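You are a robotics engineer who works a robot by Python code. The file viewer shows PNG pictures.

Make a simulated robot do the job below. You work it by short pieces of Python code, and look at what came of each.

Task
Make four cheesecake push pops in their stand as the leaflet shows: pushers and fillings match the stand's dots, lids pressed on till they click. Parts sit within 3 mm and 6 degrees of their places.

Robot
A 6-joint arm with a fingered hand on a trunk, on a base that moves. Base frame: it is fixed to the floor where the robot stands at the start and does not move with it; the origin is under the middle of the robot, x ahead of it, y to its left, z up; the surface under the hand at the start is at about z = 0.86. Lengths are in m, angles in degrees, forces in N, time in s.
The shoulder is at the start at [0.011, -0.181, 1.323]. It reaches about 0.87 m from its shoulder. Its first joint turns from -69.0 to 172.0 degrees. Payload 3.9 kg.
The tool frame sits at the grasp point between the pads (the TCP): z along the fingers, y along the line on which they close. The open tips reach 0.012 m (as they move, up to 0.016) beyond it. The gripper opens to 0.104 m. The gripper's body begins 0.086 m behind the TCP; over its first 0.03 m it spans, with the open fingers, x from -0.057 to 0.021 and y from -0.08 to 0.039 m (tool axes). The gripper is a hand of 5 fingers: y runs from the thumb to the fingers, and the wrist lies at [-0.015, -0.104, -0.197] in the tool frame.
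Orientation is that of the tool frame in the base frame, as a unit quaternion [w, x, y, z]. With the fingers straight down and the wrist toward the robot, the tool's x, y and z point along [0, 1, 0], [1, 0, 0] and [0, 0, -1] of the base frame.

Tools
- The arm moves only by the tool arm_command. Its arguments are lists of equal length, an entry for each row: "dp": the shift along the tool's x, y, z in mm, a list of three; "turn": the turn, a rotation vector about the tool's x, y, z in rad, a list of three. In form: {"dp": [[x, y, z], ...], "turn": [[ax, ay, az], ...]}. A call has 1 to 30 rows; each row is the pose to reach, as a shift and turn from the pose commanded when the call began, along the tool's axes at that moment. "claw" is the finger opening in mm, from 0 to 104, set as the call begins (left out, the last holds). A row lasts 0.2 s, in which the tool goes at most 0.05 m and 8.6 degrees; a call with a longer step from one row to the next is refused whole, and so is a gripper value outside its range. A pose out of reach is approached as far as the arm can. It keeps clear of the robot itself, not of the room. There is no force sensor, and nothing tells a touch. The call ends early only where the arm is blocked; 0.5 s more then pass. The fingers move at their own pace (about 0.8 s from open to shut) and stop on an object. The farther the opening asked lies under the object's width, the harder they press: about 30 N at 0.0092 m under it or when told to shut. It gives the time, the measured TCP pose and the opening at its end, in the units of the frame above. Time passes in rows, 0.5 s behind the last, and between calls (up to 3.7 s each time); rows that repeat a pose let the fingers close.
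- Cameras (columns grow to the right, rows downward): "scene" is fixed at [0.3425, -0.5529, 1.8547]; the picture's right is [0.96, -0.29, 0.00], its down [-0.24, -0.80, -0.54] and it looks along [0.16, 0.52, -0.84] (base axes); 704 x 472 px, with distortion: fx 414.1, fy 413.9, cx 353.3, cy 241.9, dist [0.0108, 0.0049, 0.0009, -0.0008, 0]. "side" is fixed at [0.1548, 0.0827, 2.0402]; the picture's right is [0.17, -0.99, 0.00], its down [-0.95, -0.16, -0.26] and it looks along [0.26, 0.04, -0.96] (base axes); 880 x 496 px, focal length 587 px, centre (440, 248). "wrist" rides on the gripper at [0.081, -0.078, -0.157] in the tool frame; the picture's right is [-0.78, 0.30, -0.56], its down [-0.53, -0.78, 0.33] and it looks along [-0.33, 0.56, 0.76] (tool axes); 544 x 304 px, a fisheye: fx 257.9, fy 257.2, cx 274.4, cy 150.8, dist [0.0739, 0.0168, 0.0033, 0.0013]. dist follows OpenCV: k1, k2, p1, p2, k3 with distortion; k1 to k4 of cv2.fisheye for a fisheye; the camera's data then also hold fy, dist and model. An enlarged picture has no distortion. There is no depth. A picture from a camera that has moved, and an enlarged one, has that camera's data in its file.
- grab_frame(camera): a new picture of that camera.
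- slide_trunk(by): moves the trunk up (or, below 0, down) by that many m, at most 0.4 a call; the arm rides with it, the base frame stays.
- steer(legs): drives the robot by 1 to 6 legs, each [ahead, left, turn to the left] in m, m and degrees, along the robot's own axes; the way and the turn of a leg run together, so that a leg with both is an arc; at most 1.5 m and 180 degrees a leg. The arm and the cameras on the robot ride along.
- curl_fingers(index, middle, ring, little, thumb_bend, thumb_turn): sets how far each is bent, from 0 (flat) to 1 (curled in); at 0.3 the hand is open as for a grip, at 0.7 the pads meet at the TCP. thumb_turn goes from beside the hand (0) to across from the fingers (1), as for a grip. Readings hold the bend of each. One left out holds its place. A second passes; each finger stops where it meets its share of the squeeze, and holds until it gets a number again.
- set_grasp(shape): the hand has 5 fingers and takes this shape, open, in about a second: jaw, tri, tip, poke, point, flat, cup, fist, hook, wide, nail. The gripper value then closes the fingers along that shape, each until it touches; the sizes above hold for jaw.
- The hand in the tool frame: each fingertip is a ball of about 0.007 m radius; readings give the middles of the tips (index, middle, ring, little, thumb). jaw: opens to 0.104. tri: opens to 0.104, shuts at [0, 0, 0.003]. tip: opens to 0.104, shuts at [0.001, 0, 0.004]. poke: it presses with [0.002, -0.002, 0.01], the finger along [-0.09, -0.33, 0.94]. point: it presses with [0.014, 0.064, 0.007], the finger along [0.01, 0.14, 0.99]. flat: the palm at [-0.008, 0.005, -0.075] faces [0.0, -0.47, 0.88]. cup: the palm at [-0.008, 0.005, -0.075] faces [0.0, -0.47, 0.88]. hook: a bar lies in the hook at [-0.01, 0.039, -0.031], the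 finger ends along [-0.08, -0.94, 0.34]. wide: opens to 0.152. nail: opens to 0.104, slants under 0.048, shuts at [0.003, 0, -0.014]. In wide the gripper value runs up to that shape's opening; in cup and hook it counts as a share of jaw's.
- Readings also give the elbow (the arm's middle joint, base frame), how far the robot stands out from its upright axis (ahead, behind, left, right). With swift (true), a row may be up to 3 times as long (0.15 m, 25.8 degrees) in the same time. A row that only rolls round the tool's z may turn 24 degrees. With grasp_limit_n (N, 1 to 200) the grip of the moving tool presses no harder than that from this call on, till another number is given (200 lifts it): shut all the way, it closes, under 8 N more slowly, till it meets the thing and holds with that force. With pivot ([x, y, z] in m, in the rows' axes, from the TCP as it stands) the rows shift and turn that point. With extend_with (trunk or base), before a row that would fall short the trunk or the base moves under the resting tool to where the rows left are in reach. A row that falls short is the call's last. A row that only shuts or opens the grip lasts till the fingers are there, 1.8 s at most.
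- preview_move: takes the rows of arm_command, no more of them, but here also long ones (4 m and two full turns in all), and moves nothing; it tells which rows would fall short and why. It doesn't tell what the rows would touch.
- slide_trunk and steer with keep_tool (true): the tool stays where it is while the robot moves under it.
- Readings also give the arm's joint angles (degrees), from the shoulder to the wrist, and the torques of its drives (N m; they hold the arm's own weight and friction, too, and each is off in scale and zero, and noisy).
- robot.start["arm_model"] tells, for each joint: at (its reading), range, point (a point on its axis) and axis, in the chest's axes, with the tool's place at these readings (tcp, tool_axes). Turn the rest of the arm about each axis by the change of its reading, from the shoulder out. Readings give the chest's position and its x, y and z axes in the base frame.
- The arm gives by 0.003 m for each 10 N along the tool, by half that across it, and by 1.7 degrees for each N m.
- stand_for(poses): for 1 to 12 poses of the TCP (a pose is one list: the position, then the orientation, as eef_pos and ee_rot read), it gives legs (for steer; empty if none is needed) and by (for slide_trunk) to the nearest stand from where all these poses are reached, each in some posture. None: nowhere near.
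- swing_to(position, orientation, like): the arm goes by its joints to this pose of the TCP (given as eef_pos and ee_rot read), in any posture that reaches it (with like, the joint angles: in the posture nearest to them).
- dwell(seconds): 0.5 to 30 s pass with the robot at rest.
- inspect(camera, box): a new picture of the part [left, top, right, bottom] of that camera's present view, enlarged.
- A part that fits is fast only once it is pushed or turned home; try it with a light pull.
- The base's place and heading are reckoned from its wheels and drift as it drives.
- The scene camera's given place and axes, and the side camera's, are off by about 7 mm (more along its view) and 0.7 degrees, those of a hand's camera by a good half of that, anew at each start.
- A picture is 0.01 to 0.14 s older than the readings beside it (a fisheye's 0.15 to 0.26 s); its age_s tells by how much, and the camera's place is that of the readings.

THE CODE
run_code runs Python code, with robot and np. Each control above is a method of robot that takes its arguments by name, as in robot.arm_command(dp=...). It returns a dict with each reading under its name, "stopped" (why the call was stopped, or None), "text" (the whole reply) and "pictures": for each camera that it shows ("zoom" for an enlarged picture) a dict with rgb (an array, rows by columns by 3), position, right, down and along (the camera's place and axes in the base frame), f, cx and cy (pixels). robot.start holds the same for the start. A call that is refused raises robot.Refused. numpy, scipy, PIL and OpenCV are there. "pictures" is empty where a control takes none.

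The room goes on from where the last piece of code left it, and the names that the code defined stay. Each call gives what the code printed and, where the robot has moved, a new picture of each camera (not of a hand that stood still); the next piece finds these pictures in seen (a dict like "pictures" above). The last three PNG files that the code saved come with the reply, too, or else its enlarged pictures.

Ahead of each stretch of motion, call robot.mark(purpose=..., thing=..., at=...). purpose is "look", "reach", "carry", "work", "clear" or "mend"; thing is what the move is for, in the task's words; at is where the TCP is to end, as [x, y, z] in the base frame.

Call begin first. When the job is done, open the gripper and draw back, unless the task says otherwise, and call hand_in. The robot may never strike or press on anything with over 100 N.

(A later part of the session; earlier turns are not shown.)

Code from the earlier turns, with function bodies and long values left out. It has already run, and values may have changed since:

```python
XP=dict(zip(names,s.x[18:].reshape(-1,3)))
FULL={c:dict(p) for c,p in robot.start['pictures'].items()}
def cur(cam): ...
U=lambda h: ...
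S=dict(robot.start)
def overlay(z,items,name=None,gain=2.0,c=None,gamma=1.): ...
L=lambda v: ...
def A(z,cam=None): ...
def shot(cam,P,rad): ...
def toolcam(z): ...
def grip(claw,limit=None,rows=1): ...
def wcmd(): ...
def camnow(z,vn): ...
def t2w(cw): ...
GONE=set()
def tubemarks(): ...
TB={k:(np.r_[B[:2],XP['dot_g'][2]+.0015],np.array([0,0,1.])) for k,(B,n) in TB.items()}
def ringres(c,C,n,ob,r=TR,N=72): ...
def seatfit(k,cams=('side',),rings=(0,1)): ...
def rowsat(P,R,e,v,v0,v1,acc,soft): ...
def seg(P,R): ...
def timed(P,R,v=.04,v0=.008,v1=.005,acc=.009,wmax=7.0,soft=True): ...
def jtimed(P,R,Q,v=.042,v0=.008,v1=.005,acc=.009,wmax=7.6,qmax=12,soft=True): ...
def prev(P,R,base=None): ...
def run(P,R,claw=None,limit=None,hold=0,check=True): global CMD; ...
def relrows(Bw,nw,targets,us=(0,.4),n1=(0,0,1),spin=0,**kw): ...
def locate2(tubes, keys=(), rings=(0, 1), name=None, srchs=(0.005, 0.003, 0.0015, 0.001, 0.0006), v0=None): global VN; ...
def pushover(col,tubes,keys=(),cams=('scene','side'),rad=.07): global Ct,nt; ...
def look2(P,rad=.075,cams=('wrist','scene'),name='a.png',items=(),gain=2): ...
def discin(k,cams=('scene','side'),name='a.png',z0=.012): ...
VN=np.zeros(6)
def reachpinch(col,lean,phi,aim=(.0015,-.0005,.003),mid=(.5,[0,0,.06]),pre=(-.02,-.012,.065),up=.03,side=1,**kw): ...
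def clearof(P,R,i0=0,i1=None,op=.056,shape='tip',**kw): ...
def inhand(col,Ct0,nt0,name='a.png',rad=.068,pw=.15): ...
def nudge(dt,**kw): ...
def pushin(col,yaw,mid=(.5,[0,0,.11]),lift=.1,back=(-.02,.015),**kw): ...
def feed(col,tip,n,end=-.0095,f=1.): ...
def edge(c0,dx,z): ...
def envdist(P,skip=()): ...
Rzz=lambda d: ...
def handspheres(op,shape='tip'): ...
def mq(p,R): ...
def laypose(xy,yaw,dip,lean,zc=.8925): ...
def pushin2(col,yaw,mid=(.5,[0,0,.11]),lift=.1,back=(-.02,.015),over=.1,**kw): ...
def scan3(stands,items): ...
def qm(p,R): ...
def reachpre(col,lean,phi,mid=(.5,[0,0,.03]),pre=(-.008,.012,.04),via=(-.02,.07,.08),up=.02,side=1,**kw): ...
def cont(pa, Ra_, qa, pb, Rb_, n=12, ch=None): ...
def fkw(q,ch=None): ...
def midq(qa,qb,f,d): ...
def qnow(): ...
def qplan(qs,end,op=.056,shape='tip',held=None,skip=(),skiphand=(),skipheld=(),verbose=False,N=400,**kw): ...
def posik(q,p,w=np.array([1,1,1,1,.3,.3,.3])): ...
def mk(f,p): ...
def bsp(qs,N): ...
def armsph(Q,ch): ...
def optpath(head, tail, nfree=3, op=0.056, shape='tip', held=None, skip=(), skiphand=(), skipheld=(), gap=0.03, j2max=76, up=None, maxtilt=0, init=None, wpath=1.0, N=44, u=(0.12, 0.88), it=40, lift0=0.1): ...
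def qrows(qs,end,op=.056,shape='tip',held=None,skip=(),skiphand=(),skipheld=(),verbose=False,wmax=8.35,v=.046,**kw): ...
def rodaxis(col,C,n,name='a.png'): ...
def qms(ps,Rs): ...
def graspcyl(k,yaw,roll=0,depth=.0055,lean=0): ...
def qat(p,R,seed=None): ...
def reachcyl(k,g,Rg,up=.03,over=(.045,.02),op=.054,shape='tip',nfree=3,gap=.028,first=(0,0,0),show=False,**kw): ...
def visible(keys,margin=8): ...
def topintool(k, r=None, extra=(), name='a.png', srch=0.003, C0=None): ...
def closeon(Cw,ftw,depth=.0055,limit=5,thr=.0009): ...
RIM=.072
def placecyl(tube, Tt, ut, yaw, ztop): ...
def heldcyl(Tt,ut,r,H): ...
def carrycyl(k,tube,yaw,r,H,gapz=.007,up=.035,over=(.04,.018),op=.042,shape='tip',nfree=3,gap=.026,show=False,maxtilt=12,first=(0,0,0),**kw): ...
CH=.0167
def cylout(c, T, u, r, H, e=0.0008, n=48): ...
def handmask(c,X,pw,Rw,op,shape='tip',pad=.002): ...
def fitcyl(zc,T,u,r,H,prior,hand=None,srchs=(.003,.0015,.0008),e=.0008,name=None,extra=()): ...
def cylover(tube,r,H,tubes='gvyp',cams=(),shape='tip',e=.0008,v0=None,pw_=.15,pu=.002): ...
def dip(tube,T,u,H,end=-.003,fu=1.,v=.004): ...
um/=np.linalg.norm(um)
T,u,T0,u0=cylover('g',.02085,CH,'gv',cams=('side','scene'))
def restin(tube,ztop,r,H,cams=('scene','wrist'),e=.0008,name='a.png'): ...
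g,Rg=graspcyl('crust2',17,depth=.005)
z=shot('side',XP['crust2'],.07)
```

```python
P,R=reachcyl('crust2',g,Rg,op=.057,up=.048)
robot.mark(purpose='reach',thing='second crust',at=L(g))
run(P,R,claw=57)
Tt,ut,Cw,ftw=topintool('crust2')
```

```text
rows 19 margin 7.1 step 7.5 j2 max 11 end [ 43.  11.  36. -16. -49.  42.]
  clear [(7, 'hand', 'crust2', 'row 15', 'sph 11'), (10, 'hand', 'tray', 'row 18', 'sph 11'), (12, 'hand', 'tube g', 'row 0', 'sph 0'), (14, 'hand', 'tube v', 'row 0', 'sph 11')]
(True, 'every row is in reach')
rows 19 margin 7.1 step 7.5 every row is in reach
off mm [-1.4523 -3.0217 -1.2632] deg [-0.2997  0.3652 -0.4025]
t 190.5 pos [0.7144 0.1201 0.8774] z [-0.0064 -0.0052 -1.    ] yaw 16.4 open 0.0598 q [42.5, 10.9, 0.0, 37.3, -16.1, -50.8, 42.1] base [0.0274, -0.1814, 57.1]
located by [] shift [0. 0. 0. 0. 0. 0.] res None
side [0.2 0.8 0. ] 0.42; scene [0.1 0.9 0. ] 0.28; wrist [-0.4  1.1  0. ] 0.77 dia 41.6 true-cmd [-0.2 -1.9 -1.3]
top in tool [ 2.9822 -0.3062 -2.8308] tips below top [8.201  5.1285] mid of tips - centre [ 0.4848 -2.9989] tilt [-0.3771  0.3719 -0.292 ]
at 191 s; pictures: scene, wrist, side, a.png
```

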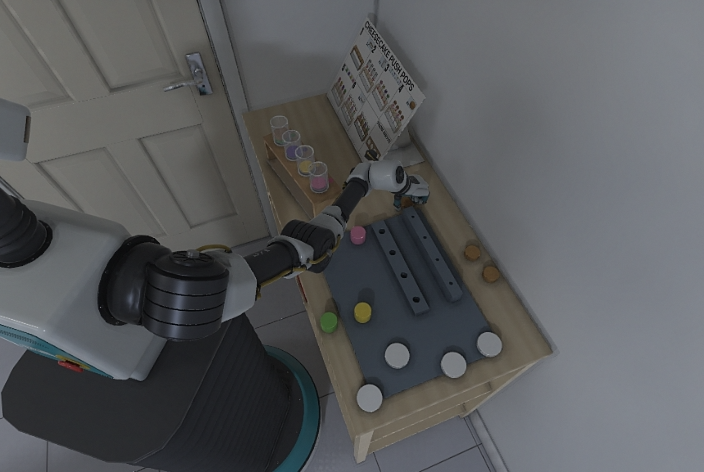

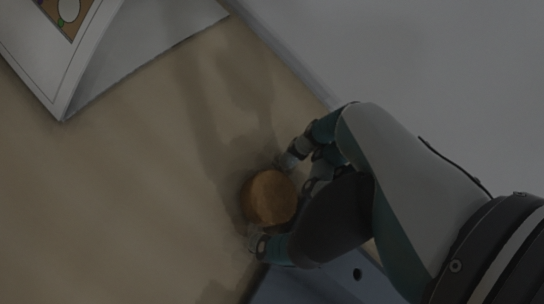

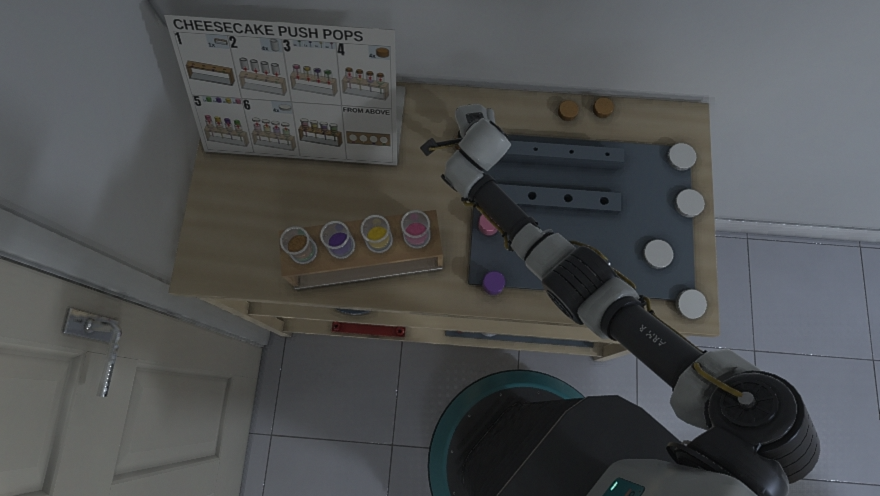

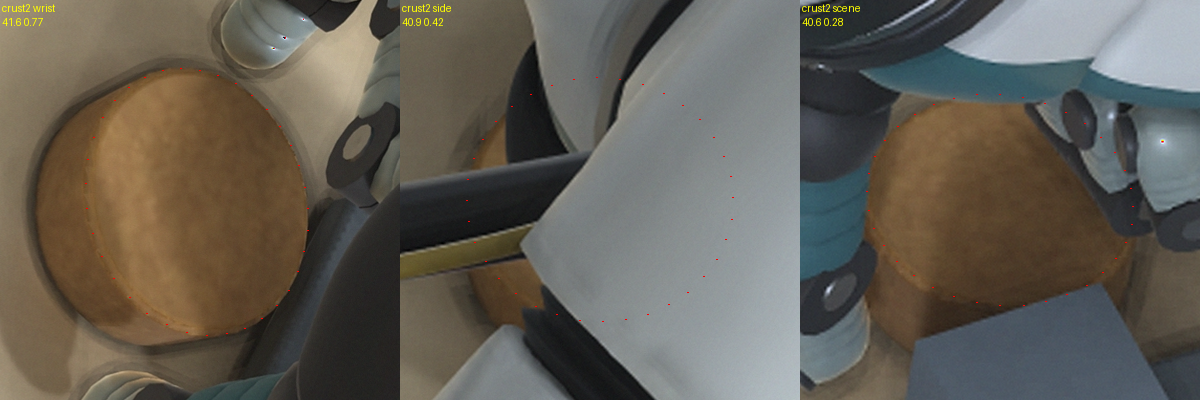

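```python
closeon(Cw-[0,.0004,0],ftw,depth=.006)
Tt,ut,Cw,ftw=topintool('crust2')
```

```text
correction [-0.4848  2.5989  0.6647]
rows 6 margin 32.6 step 0.1 every row is in reach
off mm [-1.1675 -1.8206 -1.3279] deg [-0.2997  0.3652 -0.4025]
t 192.2 pos [0.7142 0.1239 0.878 ] z [-0.0064 -0.0052 -1.    ] yaw 16.4 open 0.0353 q [43.0, 10.7, 0.0, 36.7, -16.4, -50.7, 42.3] base [0.0274, -0.1814, 57.1]
[[-0.0011, 0.0245, 0.004], [-0.008, -0.0036, -0.0527], [-0.0247, -0.0067, -0.0611], [-0.0361, -0.0075, -0.0664], [0.0004, -0.0276, 0.0026]] [0.56, 0.97, 0.99, 1.0, 0.55, 1.0]
located by [] shift [0. 0. 0. 0. 0. 0.] res None
side [-0.2 -3.1  0. ] 0.4; scene [0.  1.6 0. ] 0.38; wrist [0.6 0.1 0. ] 0.7 dia 41.9 true-cmd [ 0.2 -2.3 -0. ]
top in tool [-0.4399 -0.3018 -0.8738] tips below top [5.058  3.2712] mid of tips - centre [-1.2454 -0.3032] tilt [-0.4405  0.3232 -0.3663]
at 192 s; pictures: scene, wrist, side, a.png
```

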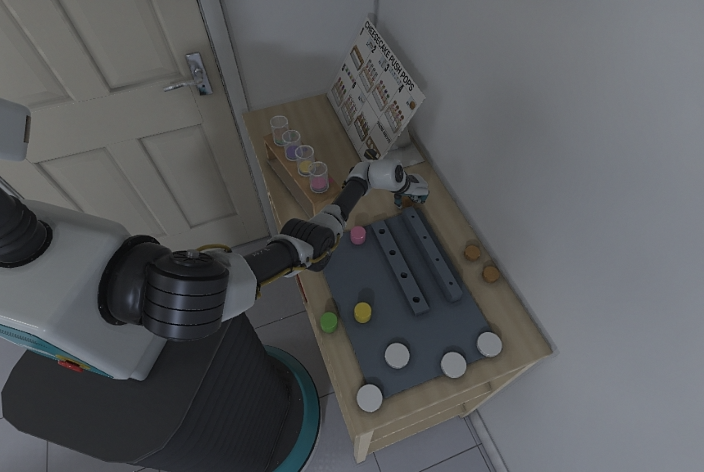

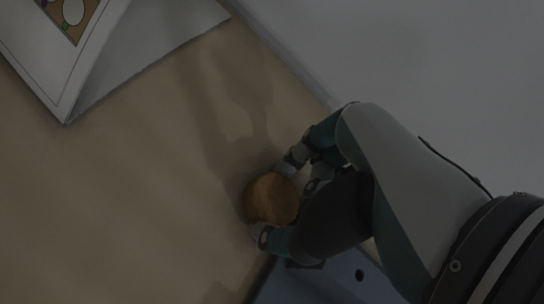

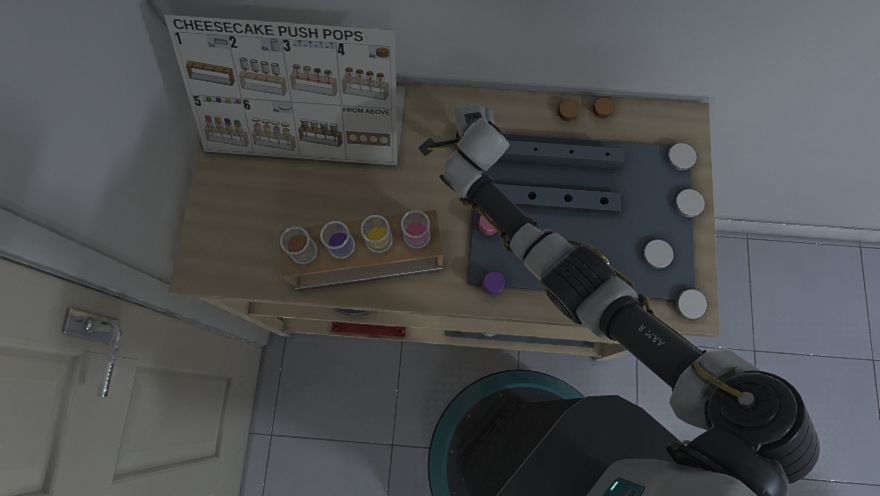

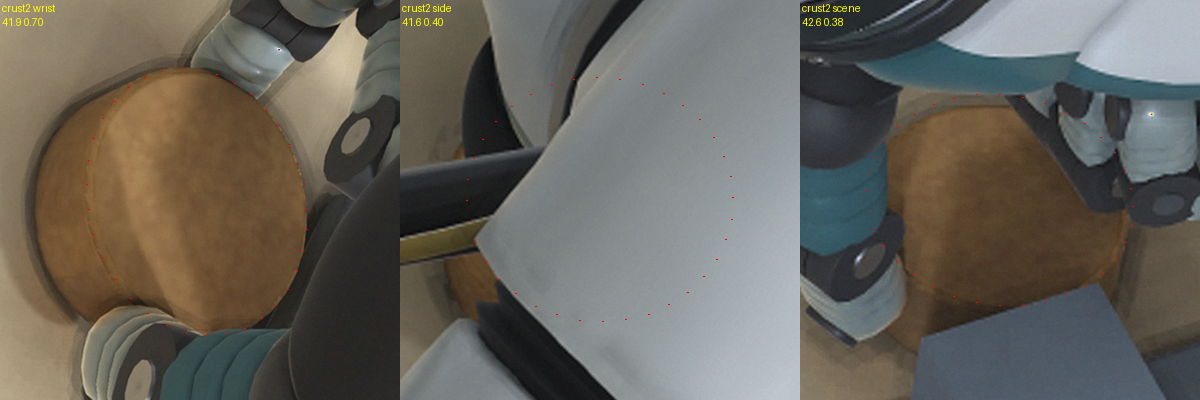

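```python
def alongsight(Tt,z):
    cp=toolcam(FULL['wrist'])['position']; d=Tt-cp; return cp+d*(z-cp[2])/d[2]
Tt=alongsight(Tt,-.0018); print(Tt)
P,R,b=carrycyl('crust2','v',92,.021,CH,up=.045)
robot.mark(purpose='carry',thing='second crust',at=L(b))
run(P,R); GONE.add('crust2') if isinstance(GONE,set) else GONE.append('crust2')
T,u,T0,u0=cylover('v',.02085,CH,'gvy',cams=('side','scene'))
```

```text
[ 0.0001 -0.0008 -0.0018]
rows 19 margin 8.3 step 7.1 j2 max 11 end [ 47. -15.  72.   5. -87. -26.]
  clear [(7, 'held', 'tray', 'row 0', 'sph 15'), (8, 'held', 'tube v', 'row 18', 'sph 10'), (12, 'hand', 'tube v', 'row 18', 'sph 0'), (17, 'hand', 'tray', 'row 0', 'sph 11')]
  most tilt 4 (True, 'every row is in reach')
rows 19 margin 8.3 step 7.1 every row is in reach
off mm [-0.1165  0.5439 -0.1546] deg [-0.2625  0.3288 -0.2222]
t 196.2 pos [0.4213 0.3188 1.0653] z [ 0.0002 -0.012  -0.9999] yaw 91.6 open 0.034 q [47.0, -14.9, 0.0, 72.3, 5.3, -87.1, -25.4] base [0.0274, -0.1814, 57.1]
rings [0.54, 0.89, 0.5, 0.43, 0.49, 0.86] [] shift [ 0.5  1.3  0.4 -0.7 -1.6  0.3]
true-cmd [ 1.5 -0.7  0.7] | as gripped: bottom-rim [ 1.5 -0.7  7.7] tilt [0.3 0.2]
fitted: bottom-rim [ 1.4 -0.3  7.3] tilt [-1.3 -1.8] [(42, 0.9), (26, 0.65), (34, 0.76)] in tool [ 0.6 -0.9 -1.4]
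at 196 s; pictures: scene, wrist, side, b.png, a.png
```

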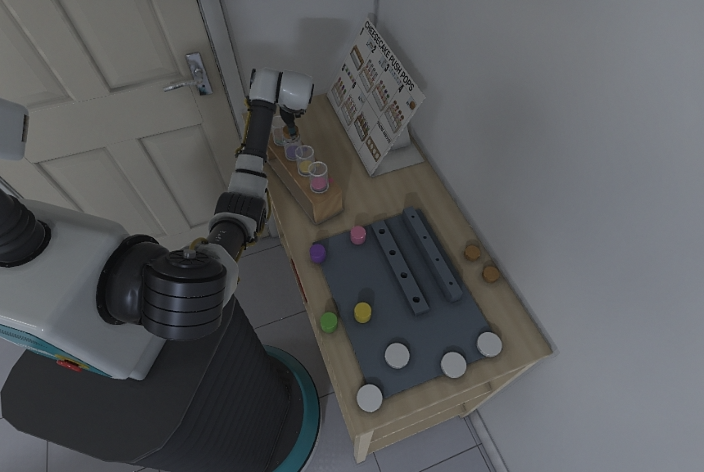

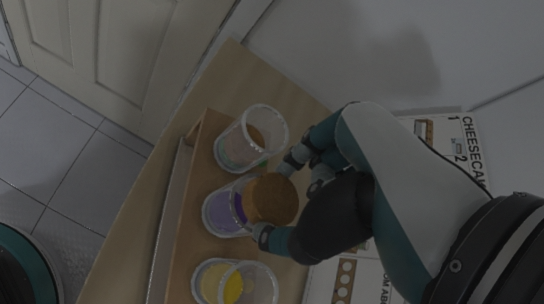

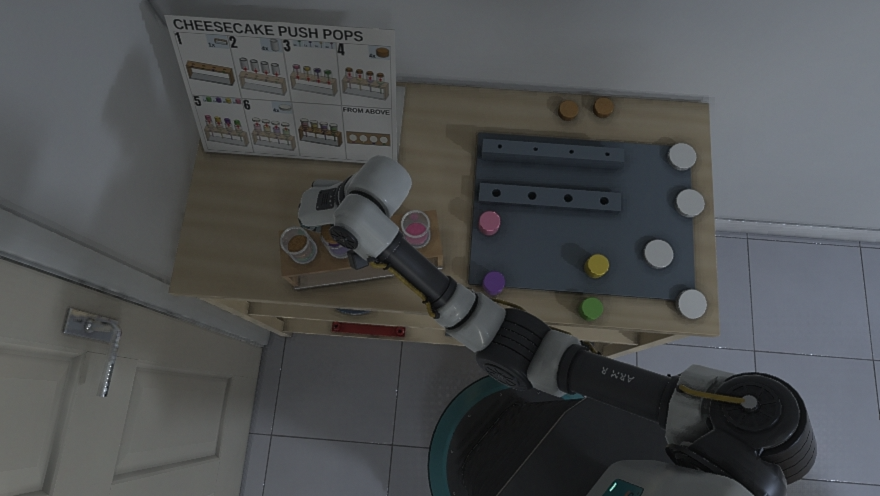

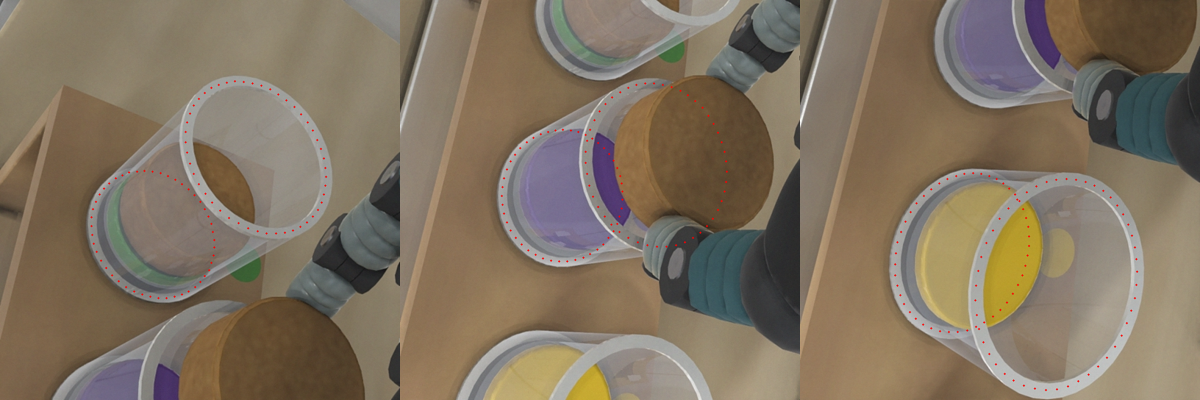

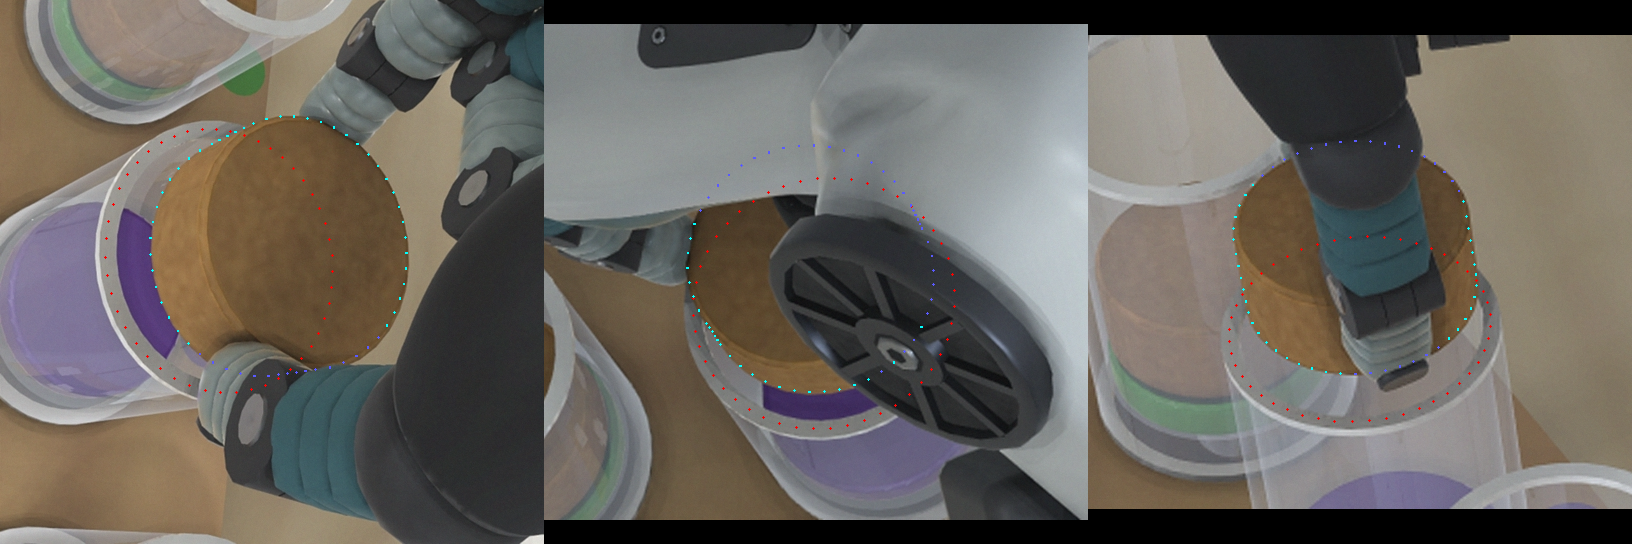

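```python
def mixdip(tube,T,u,T0,u0,H,end,w=.25):
    um=u*w+u0*(1-w); um/=np.linalg.norm(um); bot=(T-u*H)*.7+(T0-u0*H)*.3; dip(tube,bot+um*H,um,H,end)
robot.mark(purpose='carry',thing='second crust',at=L(wcmd()[0]-U(.0107)))
mixdip('v',T,u,T0,u0,CH,-.0033)
T,u,T0,u0=cylover('v',.02085,CH,'gvy',cams=('side','scene'))
```

```text
rows 6 margin 8.3 step 0.4 every row is in reach
off mm [ 0.5989  0.0323 -0.4686] deg [-0.0043  0.2228 -0.2227]
t 197.5 pos [0.4206 0.3188 1.0543] z [ 0.0002 -0.012  -0.9999] yaw 91.6 open 0.034 q [46.3, -15.0, 0.0, 71.6, 5.1, -85.7, -25.6] base [0.0274, -0.1814, 57.1]
rings [0.54, 0.78, 0.44, 0.36, 0.5, 0.75] [] shift [ 1.5  0.8 -1.1 -0.4 -2.2 -1.2]
true-cmd [ 1.5 -0.4  0.8] | as gripped: bottom-rim [-0.   0.1 -2.9] tilt [0.3 0.2]
fitted: bottom-rim [ 0.1  0.4 -3.4] tilt [-1.1 -1.1] [(42, 0.95), (28, 0.86), (35, 0.71)] in tool [ 0.3 -0.8 -1.3]
at 198 s; pictures: scene, wrist, side, b.png, a.png
```

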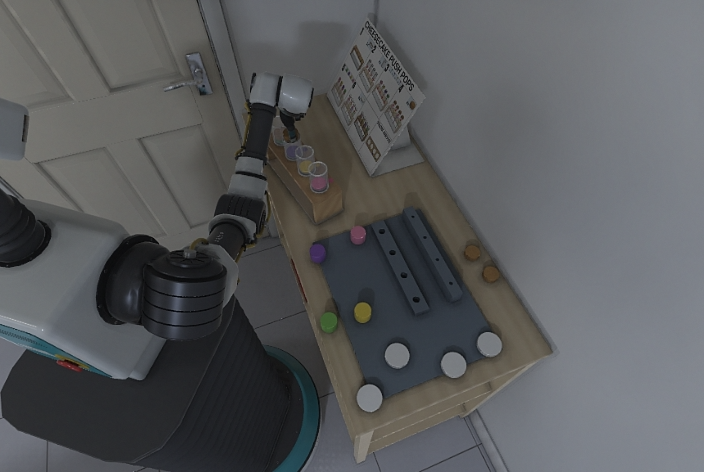

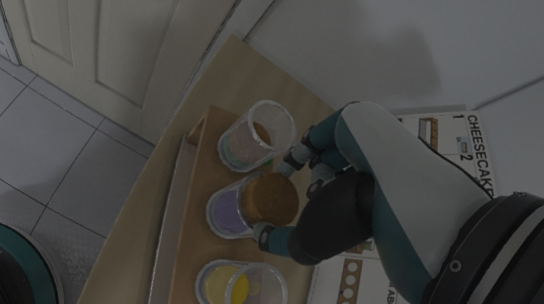

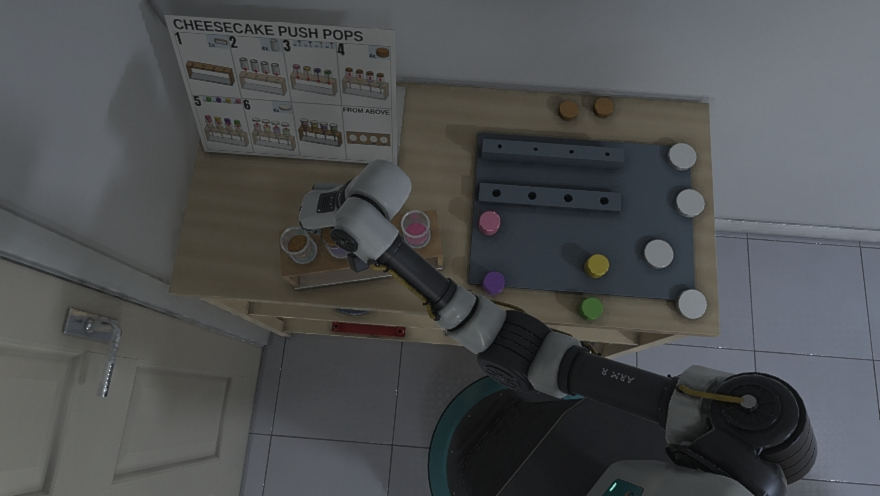

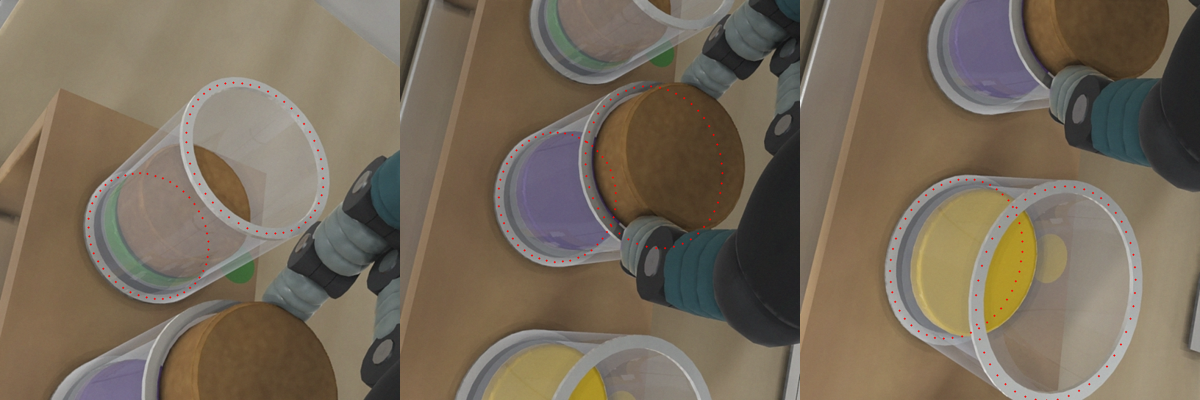

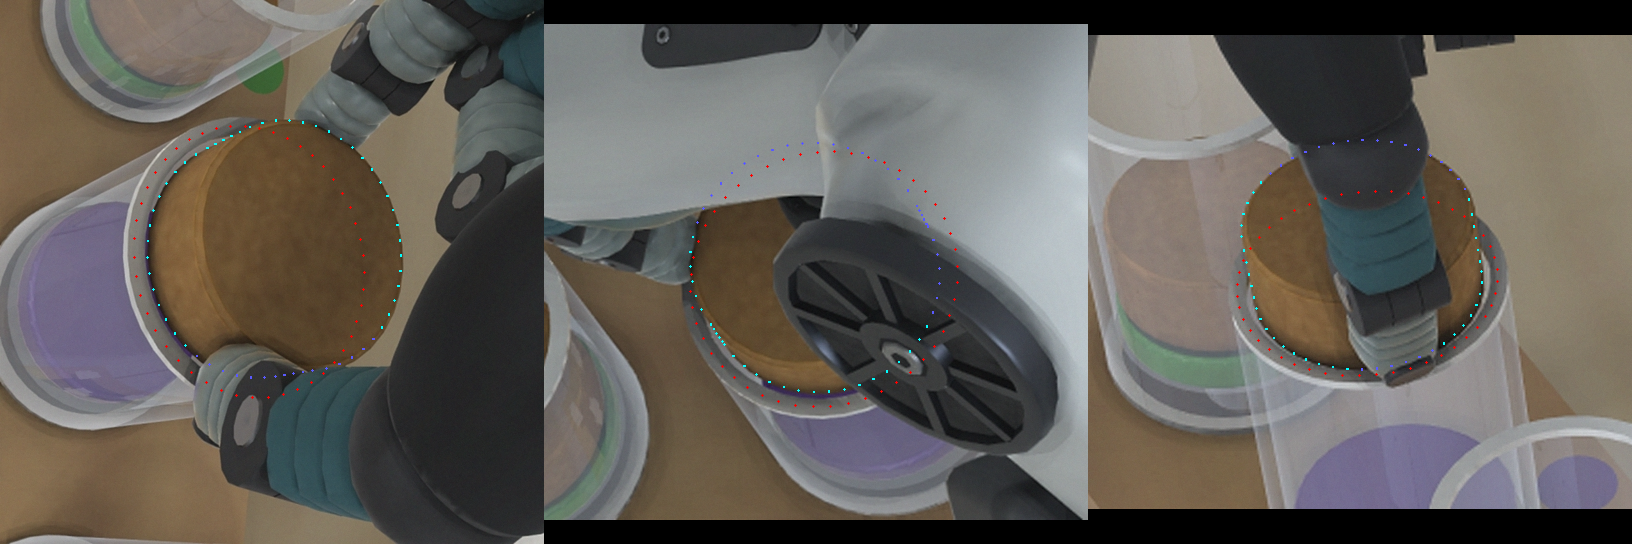

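```python
robot.mark(purpose='clear',thing='second crust',at=L(wcmd()[0]))
grip(54)
cur('side');cur('scene');cw=locate2(['g','v','y'])
restin('v',.0152+CH,.02085,CH)
g,Rg=graspcyl('crust3',42,roll=-13,depth=.005)
P,R=reachcyl('crust3',g,Rg,op=.056,up=.045,show=True)
```

```text
t 198.9 pos [0.4207 0.3188 1.0542] z [ 0.0002 -0.012  -0.9999] yaw 91.6 open 0.055 q [46.2, -14.9, 0.0, 71.7, 5.2, -85.7, -25.7] base [0.0274, -0.1814, 57.1]
[[-0.0001, 0.0343, 0.0031], [-0.0094, -0.0048, -0.0483], [-0.0245, -0.0082, -0.0563], [-0.0367, -0.0064, -0.0635], [-0.0001, -0.035, 0.0032]] [0.49, 0.93, 0.96, 0.97, 0.49, 1.0]
rings [0.51, 0.78, 0.17, 0.44, 0.49, 0.76] [] shift [ 1.2  1.  -1.5  1.4 -1.3  0.8]
in tube v top [-0.7 -1.1 32.2] tilt [-1.4 -2.2] [(48, 0.69), (57, 0.91)]
rows 22 margin 8.4 step 5.0 j2 max 36 end [ 32.  35.  44.  23. -43. -11.]
  clear [(6, 'hand', 'crust3', 'row 18', 'sph 11'), (12, 'hand', 'tube v', 'row 0', 'sph 0'), (13, 'hand', 'tube g', 'row 0', 'sph 0'), (13, 'hand', 'wall', 'row 17', 'sph 10')]
[[ 421  319 1063   47  -15   72    6  -87  -26]
 [ 428  313 1076   48  -14   73    6  -89  -25]
 [ 448  299 1077   47  -12   75    6  -90  -24]
 [ 474  279 1068   46   -8   76    7  -90  -22]
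 [ 504  255 1052   44   -5   77    8  -90  -21]
 [ 537  229 1037   42    0   78    9  -88  -20]
 [ 569  202 1023   41    4   77   10  -87  -19]
 [ 601  174 1009   39    8   77   12  -84  -17]
 [ 632  144  996   37   12   76   13  -82  -16]
 [ 661  113  984   35   16   75   14  -79  -14]
 [ 690   82  971   34   20   73   15  -75  -13]
 [ 719   50  958   32   24   71   17  -71  -11]
 [ 748   18  946   31   28   68   19  -67  -10]
 [ 775  -15  935   30   31   63   20  -62   -9]
 [ 799  -46  925   29   34   59   22  -57   -8]
 [ 817  -72  916   29   36   55   23  -52   -8]
 [ 827  -87  901   30   36   50   23  -48   -9]
 [ 828  -90  887   31   35   46   23  -45  -10]
 [ 828  -90  880   32   35   44   23  -44  -11]
 [ 828  -90  879   32   35   44   23  -43  -11]
 [ 828  -90  879   32   35   44   23  -43  -11]
 [ 828  -90  879   32   35   44   23  -43  -11]]
(True, 'every row is in reach')
at 199 s; pictures: scene, wrist, side, a.png
```

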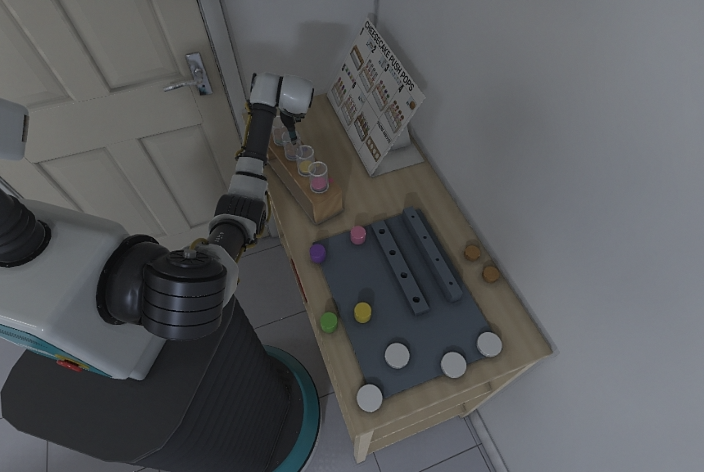

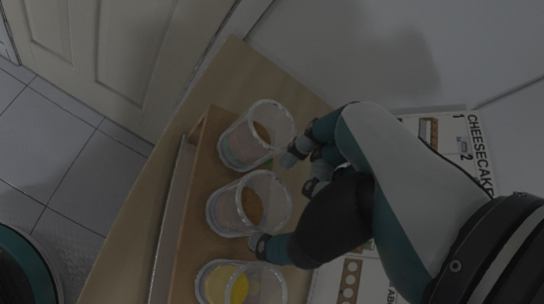

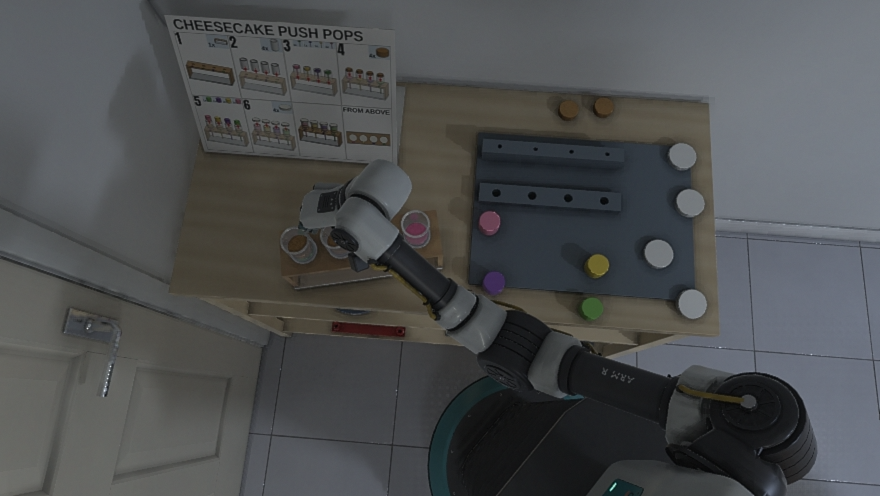

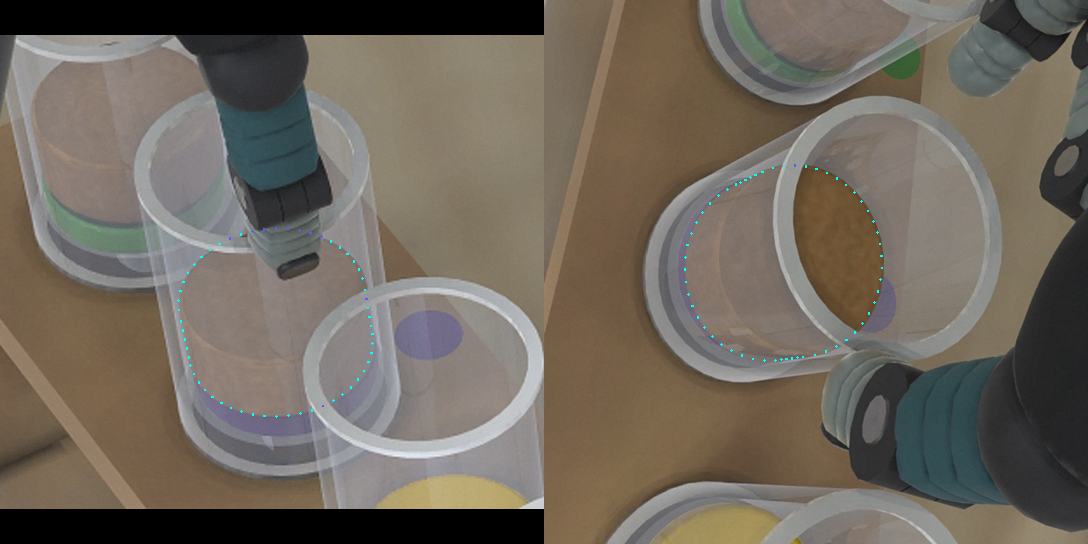

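```python
g=g+np.array([.001,.002,0])
P,R=reachcyl('crust3',g,Rg,op=.056,up=.045)
robot.mark(purpose='reach',thing='third crust',at=L(g))
run(P,R,claw=56)
Tt,ut,Cw,ftw=topintool('crust3')
```

```text
rows 22 margin 8.4 step 5.1 j2 max 36 end [ 33.  35.  43.  23. -43. -11.]
  clear [(4, 'hand', 'crust3', 'row 18', 'sph 11'), (12, 'hand', 'tube v', 'row 0', 'sph 0'), (12, 'hand', 'wall', 'row 17', 'sph 10'), (13, 'hand', 'tube g', 'row 0', 'sph 0')]
(True, 'every row is in reach')
rows 22 margin 8.4 step 5.1 every row is in reach
off mm [-2.5656 -2.0036 -1.3737] deg [-0.1004  0.1978 -0.3346]
t 203.6 pos [ 0.8266 -0.0899  0.8772] z [ 0.1457 -0.1702 -0.9746] yaw 41.5 open 0.0559 q [30.1, 34.6, 0.0, 46.7, 21.5, -44.8, -8.1] base [0.0274, -0.1814, 57.1]
located by [('rs2', 1.0)] shift [-0.  -0.2 -0.1  0.  -0.   0. ] res 0.0
side [ 0.6 -0.5  0. ] 0.53; scene [ 0.2 -0.1  0. ] 0.45; wrist [-0.8  0.9  0. ] 0.7 dia 41.2 true-cmd [-1.3 -1.8 -1. ]
top in tool [-0.4822 -0.9944 -2.5631] tips below top [6.6335 5.5077] mid of tips - centre [ 0.6078 -0.0395] tilt [-0.0184  0.1831 -0.4381]
at 204 s; pictures: scene, wrist, side, a.png
```

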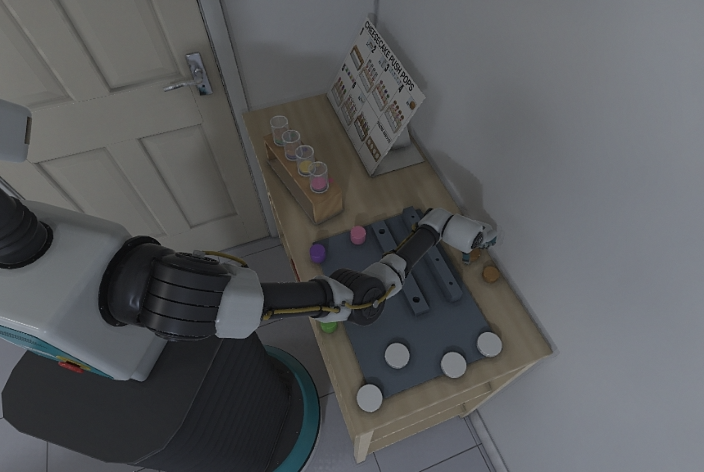

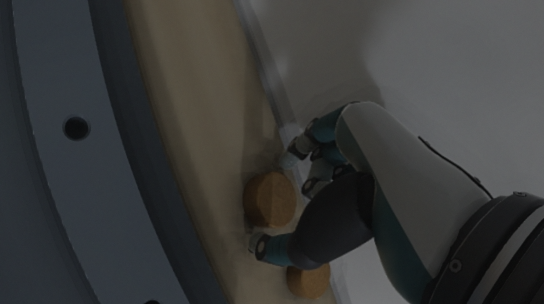

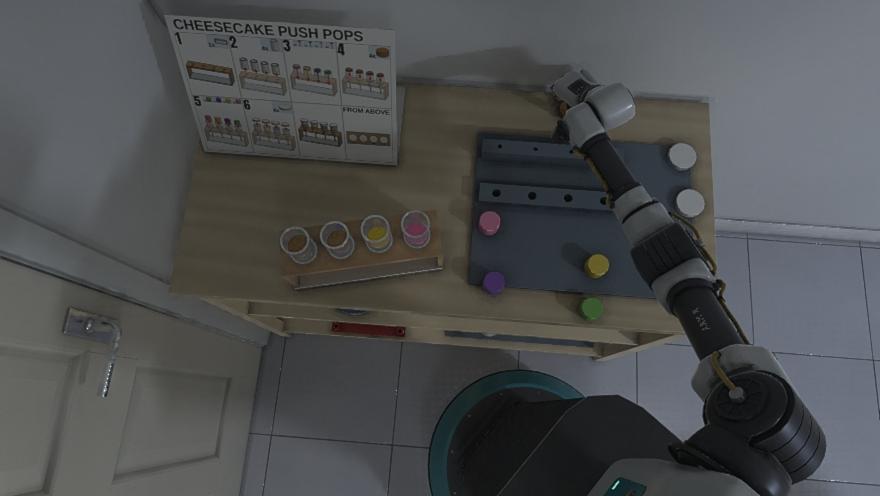

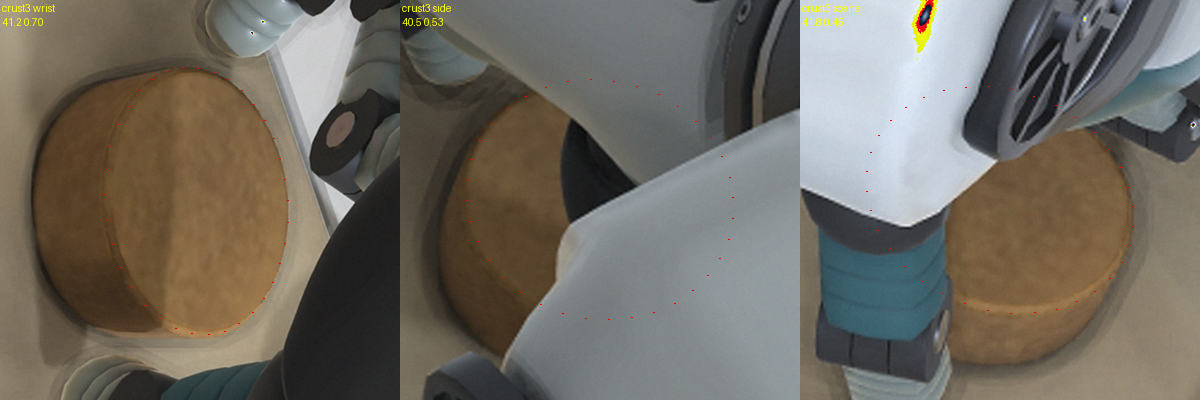

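```python
grip(0,limit=5)
Tt,ut,Cw,ftw=topintool('crust3')
```

```text
t 205.2 pos [ 0.8263 -0.0896  0.8768] z [ 0.1457 -0.1702 -0.9746] yaw 41.5 open 0.0367 q [30.1, 34.6, 0.0, 46.7, 21.4, -44.7, -8.1] base [0.0274, -0.1814, 57.1]
[[-0.0003, 0.0253, 0.0042], [-0.009, -0.0036, -0.0523], [-0.0242, -0.007, -0.0595], [-0.036, -0.008, -0.0662], [-0.0002, -0.0281, 0.0027]] [0.55, 0.96, 0.98, 0.99, 0.55, 1.0]
located by [('rs2', 1.0)] shift [-0.1  0.2 -0.1 -0.  -0.  -0. ] res 0.0
side [ 1.3 -1.   0. ] 0.54; scene [ 0.4 -0.2  0. ] 0.42; wrist [-0.7  0.9  0. ] 0.64 dia 41.3 true-cmd [-1.7 -1.9 -1.4]
top in tool [-0.8338 -0.4818 -2.9206] tips below top [7.122  5.5543] mid of tips - centre [-0.1336 -1.2564] tilt [-0.0073  0.18   -0.4344]
at 205 s; pictures: scene, wrist, side, a.png
```

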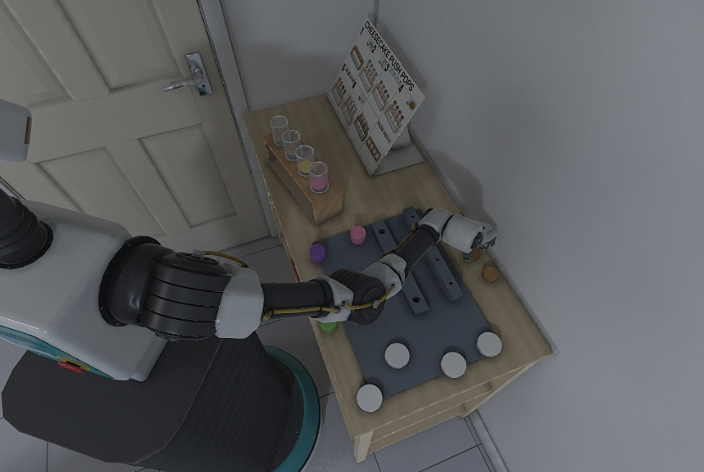

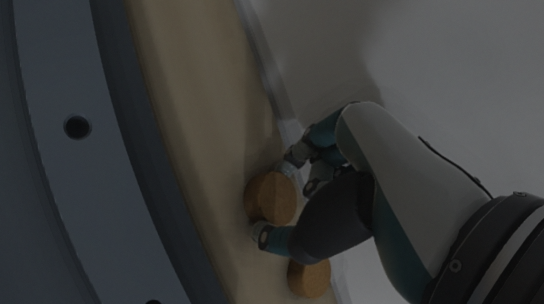

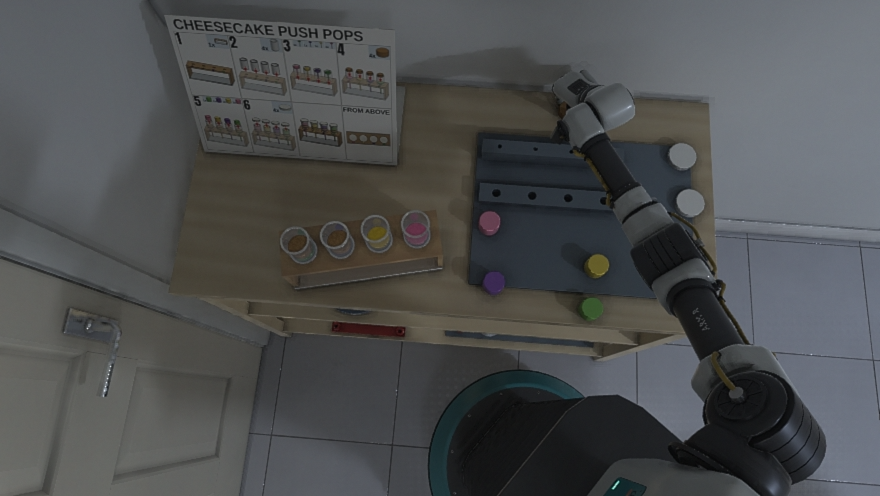

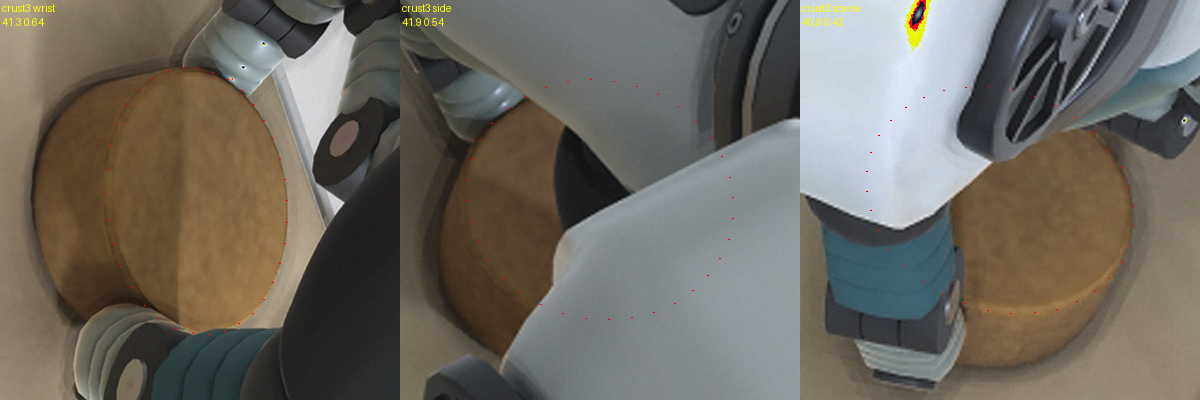

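```python
Tt=alongsight(Tt,-.0025); print(Tt,ut)
P,R,b=carrycyl('crust3','y',110,.021,CH,up=.045,first=(-.006,0,0),show=True)
```

```text
[-0.0011 -0.0003 -0.0025] [-0.223  -0.0024 -0.9748]
rows 21 margin 12.4 step 6.3 j2 max 36 end [ 37. -11.  92.  11. -96. -49.]
  clear [(7, 'held', 'tube y', 'row 20', 'sph 10'), (11, 'hand', 'tube y', 'row 20', 'sph 0'), (12, 'hand', 'wall', 'row 0', 'sph 10'), (18, 'hand', 'tube v', 'row 20', 'sph 0')]
[[ 829  -88  886   31   35   46   22  -45  -10]
 [ 828  -87  900   30   36   50   22  -48   -8]
 [ 819  -76  917   28   36   56   22  -52   -7]
 [ 800  -52  930   28   35   62   22  -57   -8]
 [ 774  -23  944   27   32   68   21  -63  -10]
 [ 746    8  958   28   29   73   20  -68  -13]
 [ 716   37  973   28   26   78   18  -73  -17]
 [ 686   66  988   30   22   82   17  -78  -20]
 [ 656   95 1003   31   18   85   16  -82  -24]
 [ 625  122 1018   32   14   88   15  -85  -28]
 [ 593  148 1034   34    9   90   14  -89  -32]
 [ 559  173 1050   35    5   92   13  -92  -35]
 [ 526  198 1065   37    0   92   12  -95  -39]
 [ 494  219 1078   39   -4   93   12  -97  -42]
 [ 468  235 1088   40   -8   93   11  -99  -45]
 [ 448  247 1088   39  -10   93   11  -99  -47]
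 [ 443  249 1073   38  -11   92   11  -97  -48]
 [ 443  249 1066   37  -11   92   11  -96  -49]
 [ 443  249 1065   37  -11   92   11  -96  -49]
 [ 443  249 1065   37  -11   92   11  -96  -49]
 [ 443  249 1065   37  -11   92   11  -96  -49]]
  most tilt 5 (True, 'every row is in reach')
at 205 s; pictures: scene, wrist, side
```

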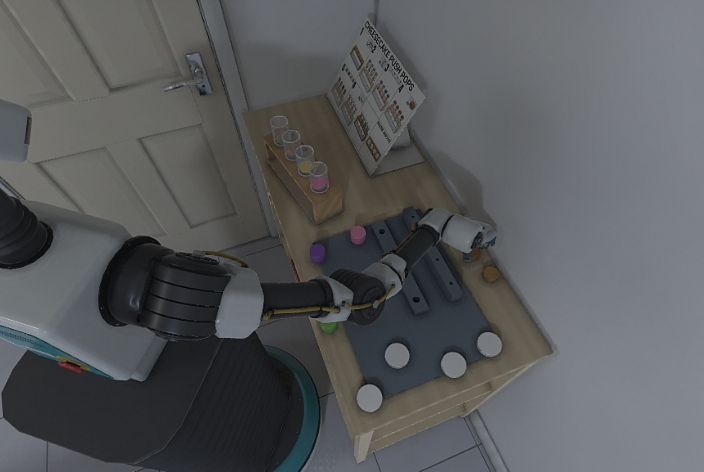

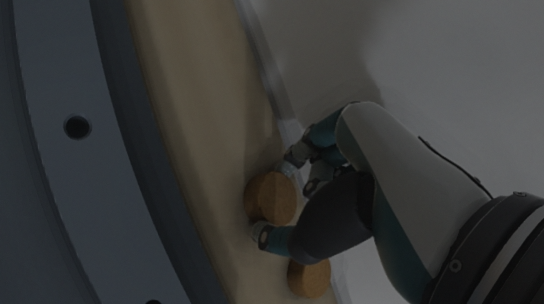

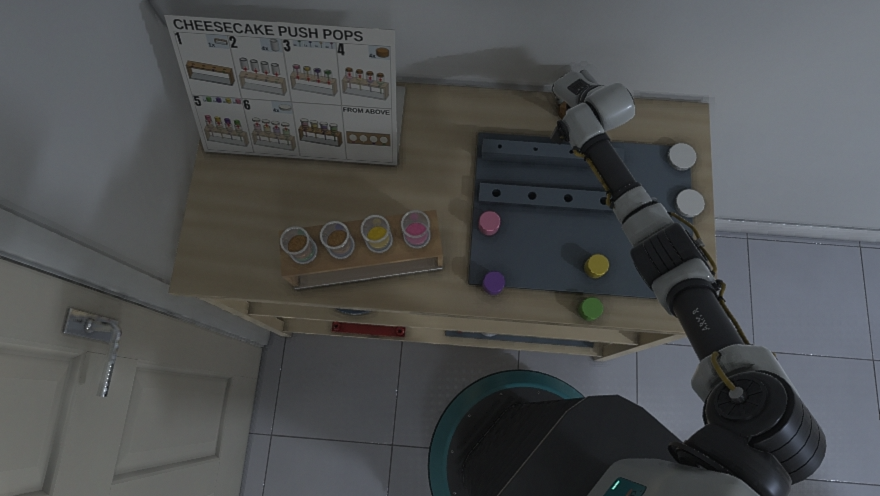

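```python
robot.mark(purpose='carry',thing='third crust',at=L(b))
run(P,R); GONE.add('crust3') if isinstance(GONE,set) else GONE.append('crust3')
T,u,T0,u0=cylover('y',.02085,CH,'gvyp',cams=('side','scene'))
```

```text
rows 21 margin 12.4 step 6.3 every row is in reach
off mm [-0.3971  0.0024 -1.0852] deg [-0.2316  0.2927 -0.6247]
t 209.7 pos [0.4429 0.2493 1.0635] z [ 0.2064  0.0672 -0.9762] yaw 109.2 open 0.0355 q [37.3, -10.7, 0.0, 91.8, 10.8, -95.9, -48.1] base [0.0274, -0.1814, 57.1]
rings [0.38, 0.4, 0.28, 0.44, 0.29, 0.32, 0.5, 0.88] [] shift [ 0.5  1.  -0.5  1.   0.3  1.4]
true-cmd [ 2.4 -0.9  0.8] | as gripped: bottom-rim [ 2.3 -1.   7.8] tilt [0.3 0.1]
fitted: bottom-rim [ 2.1 -0.4  7.3] tilt [-0.3 -1.7] [(44, 1.0), (13, 0.77), (25, 1.0)] in tool [-0.6 -0.1 -2. ]
at 210 s; pictures: scene, wrist, side, b.png, a.png
```

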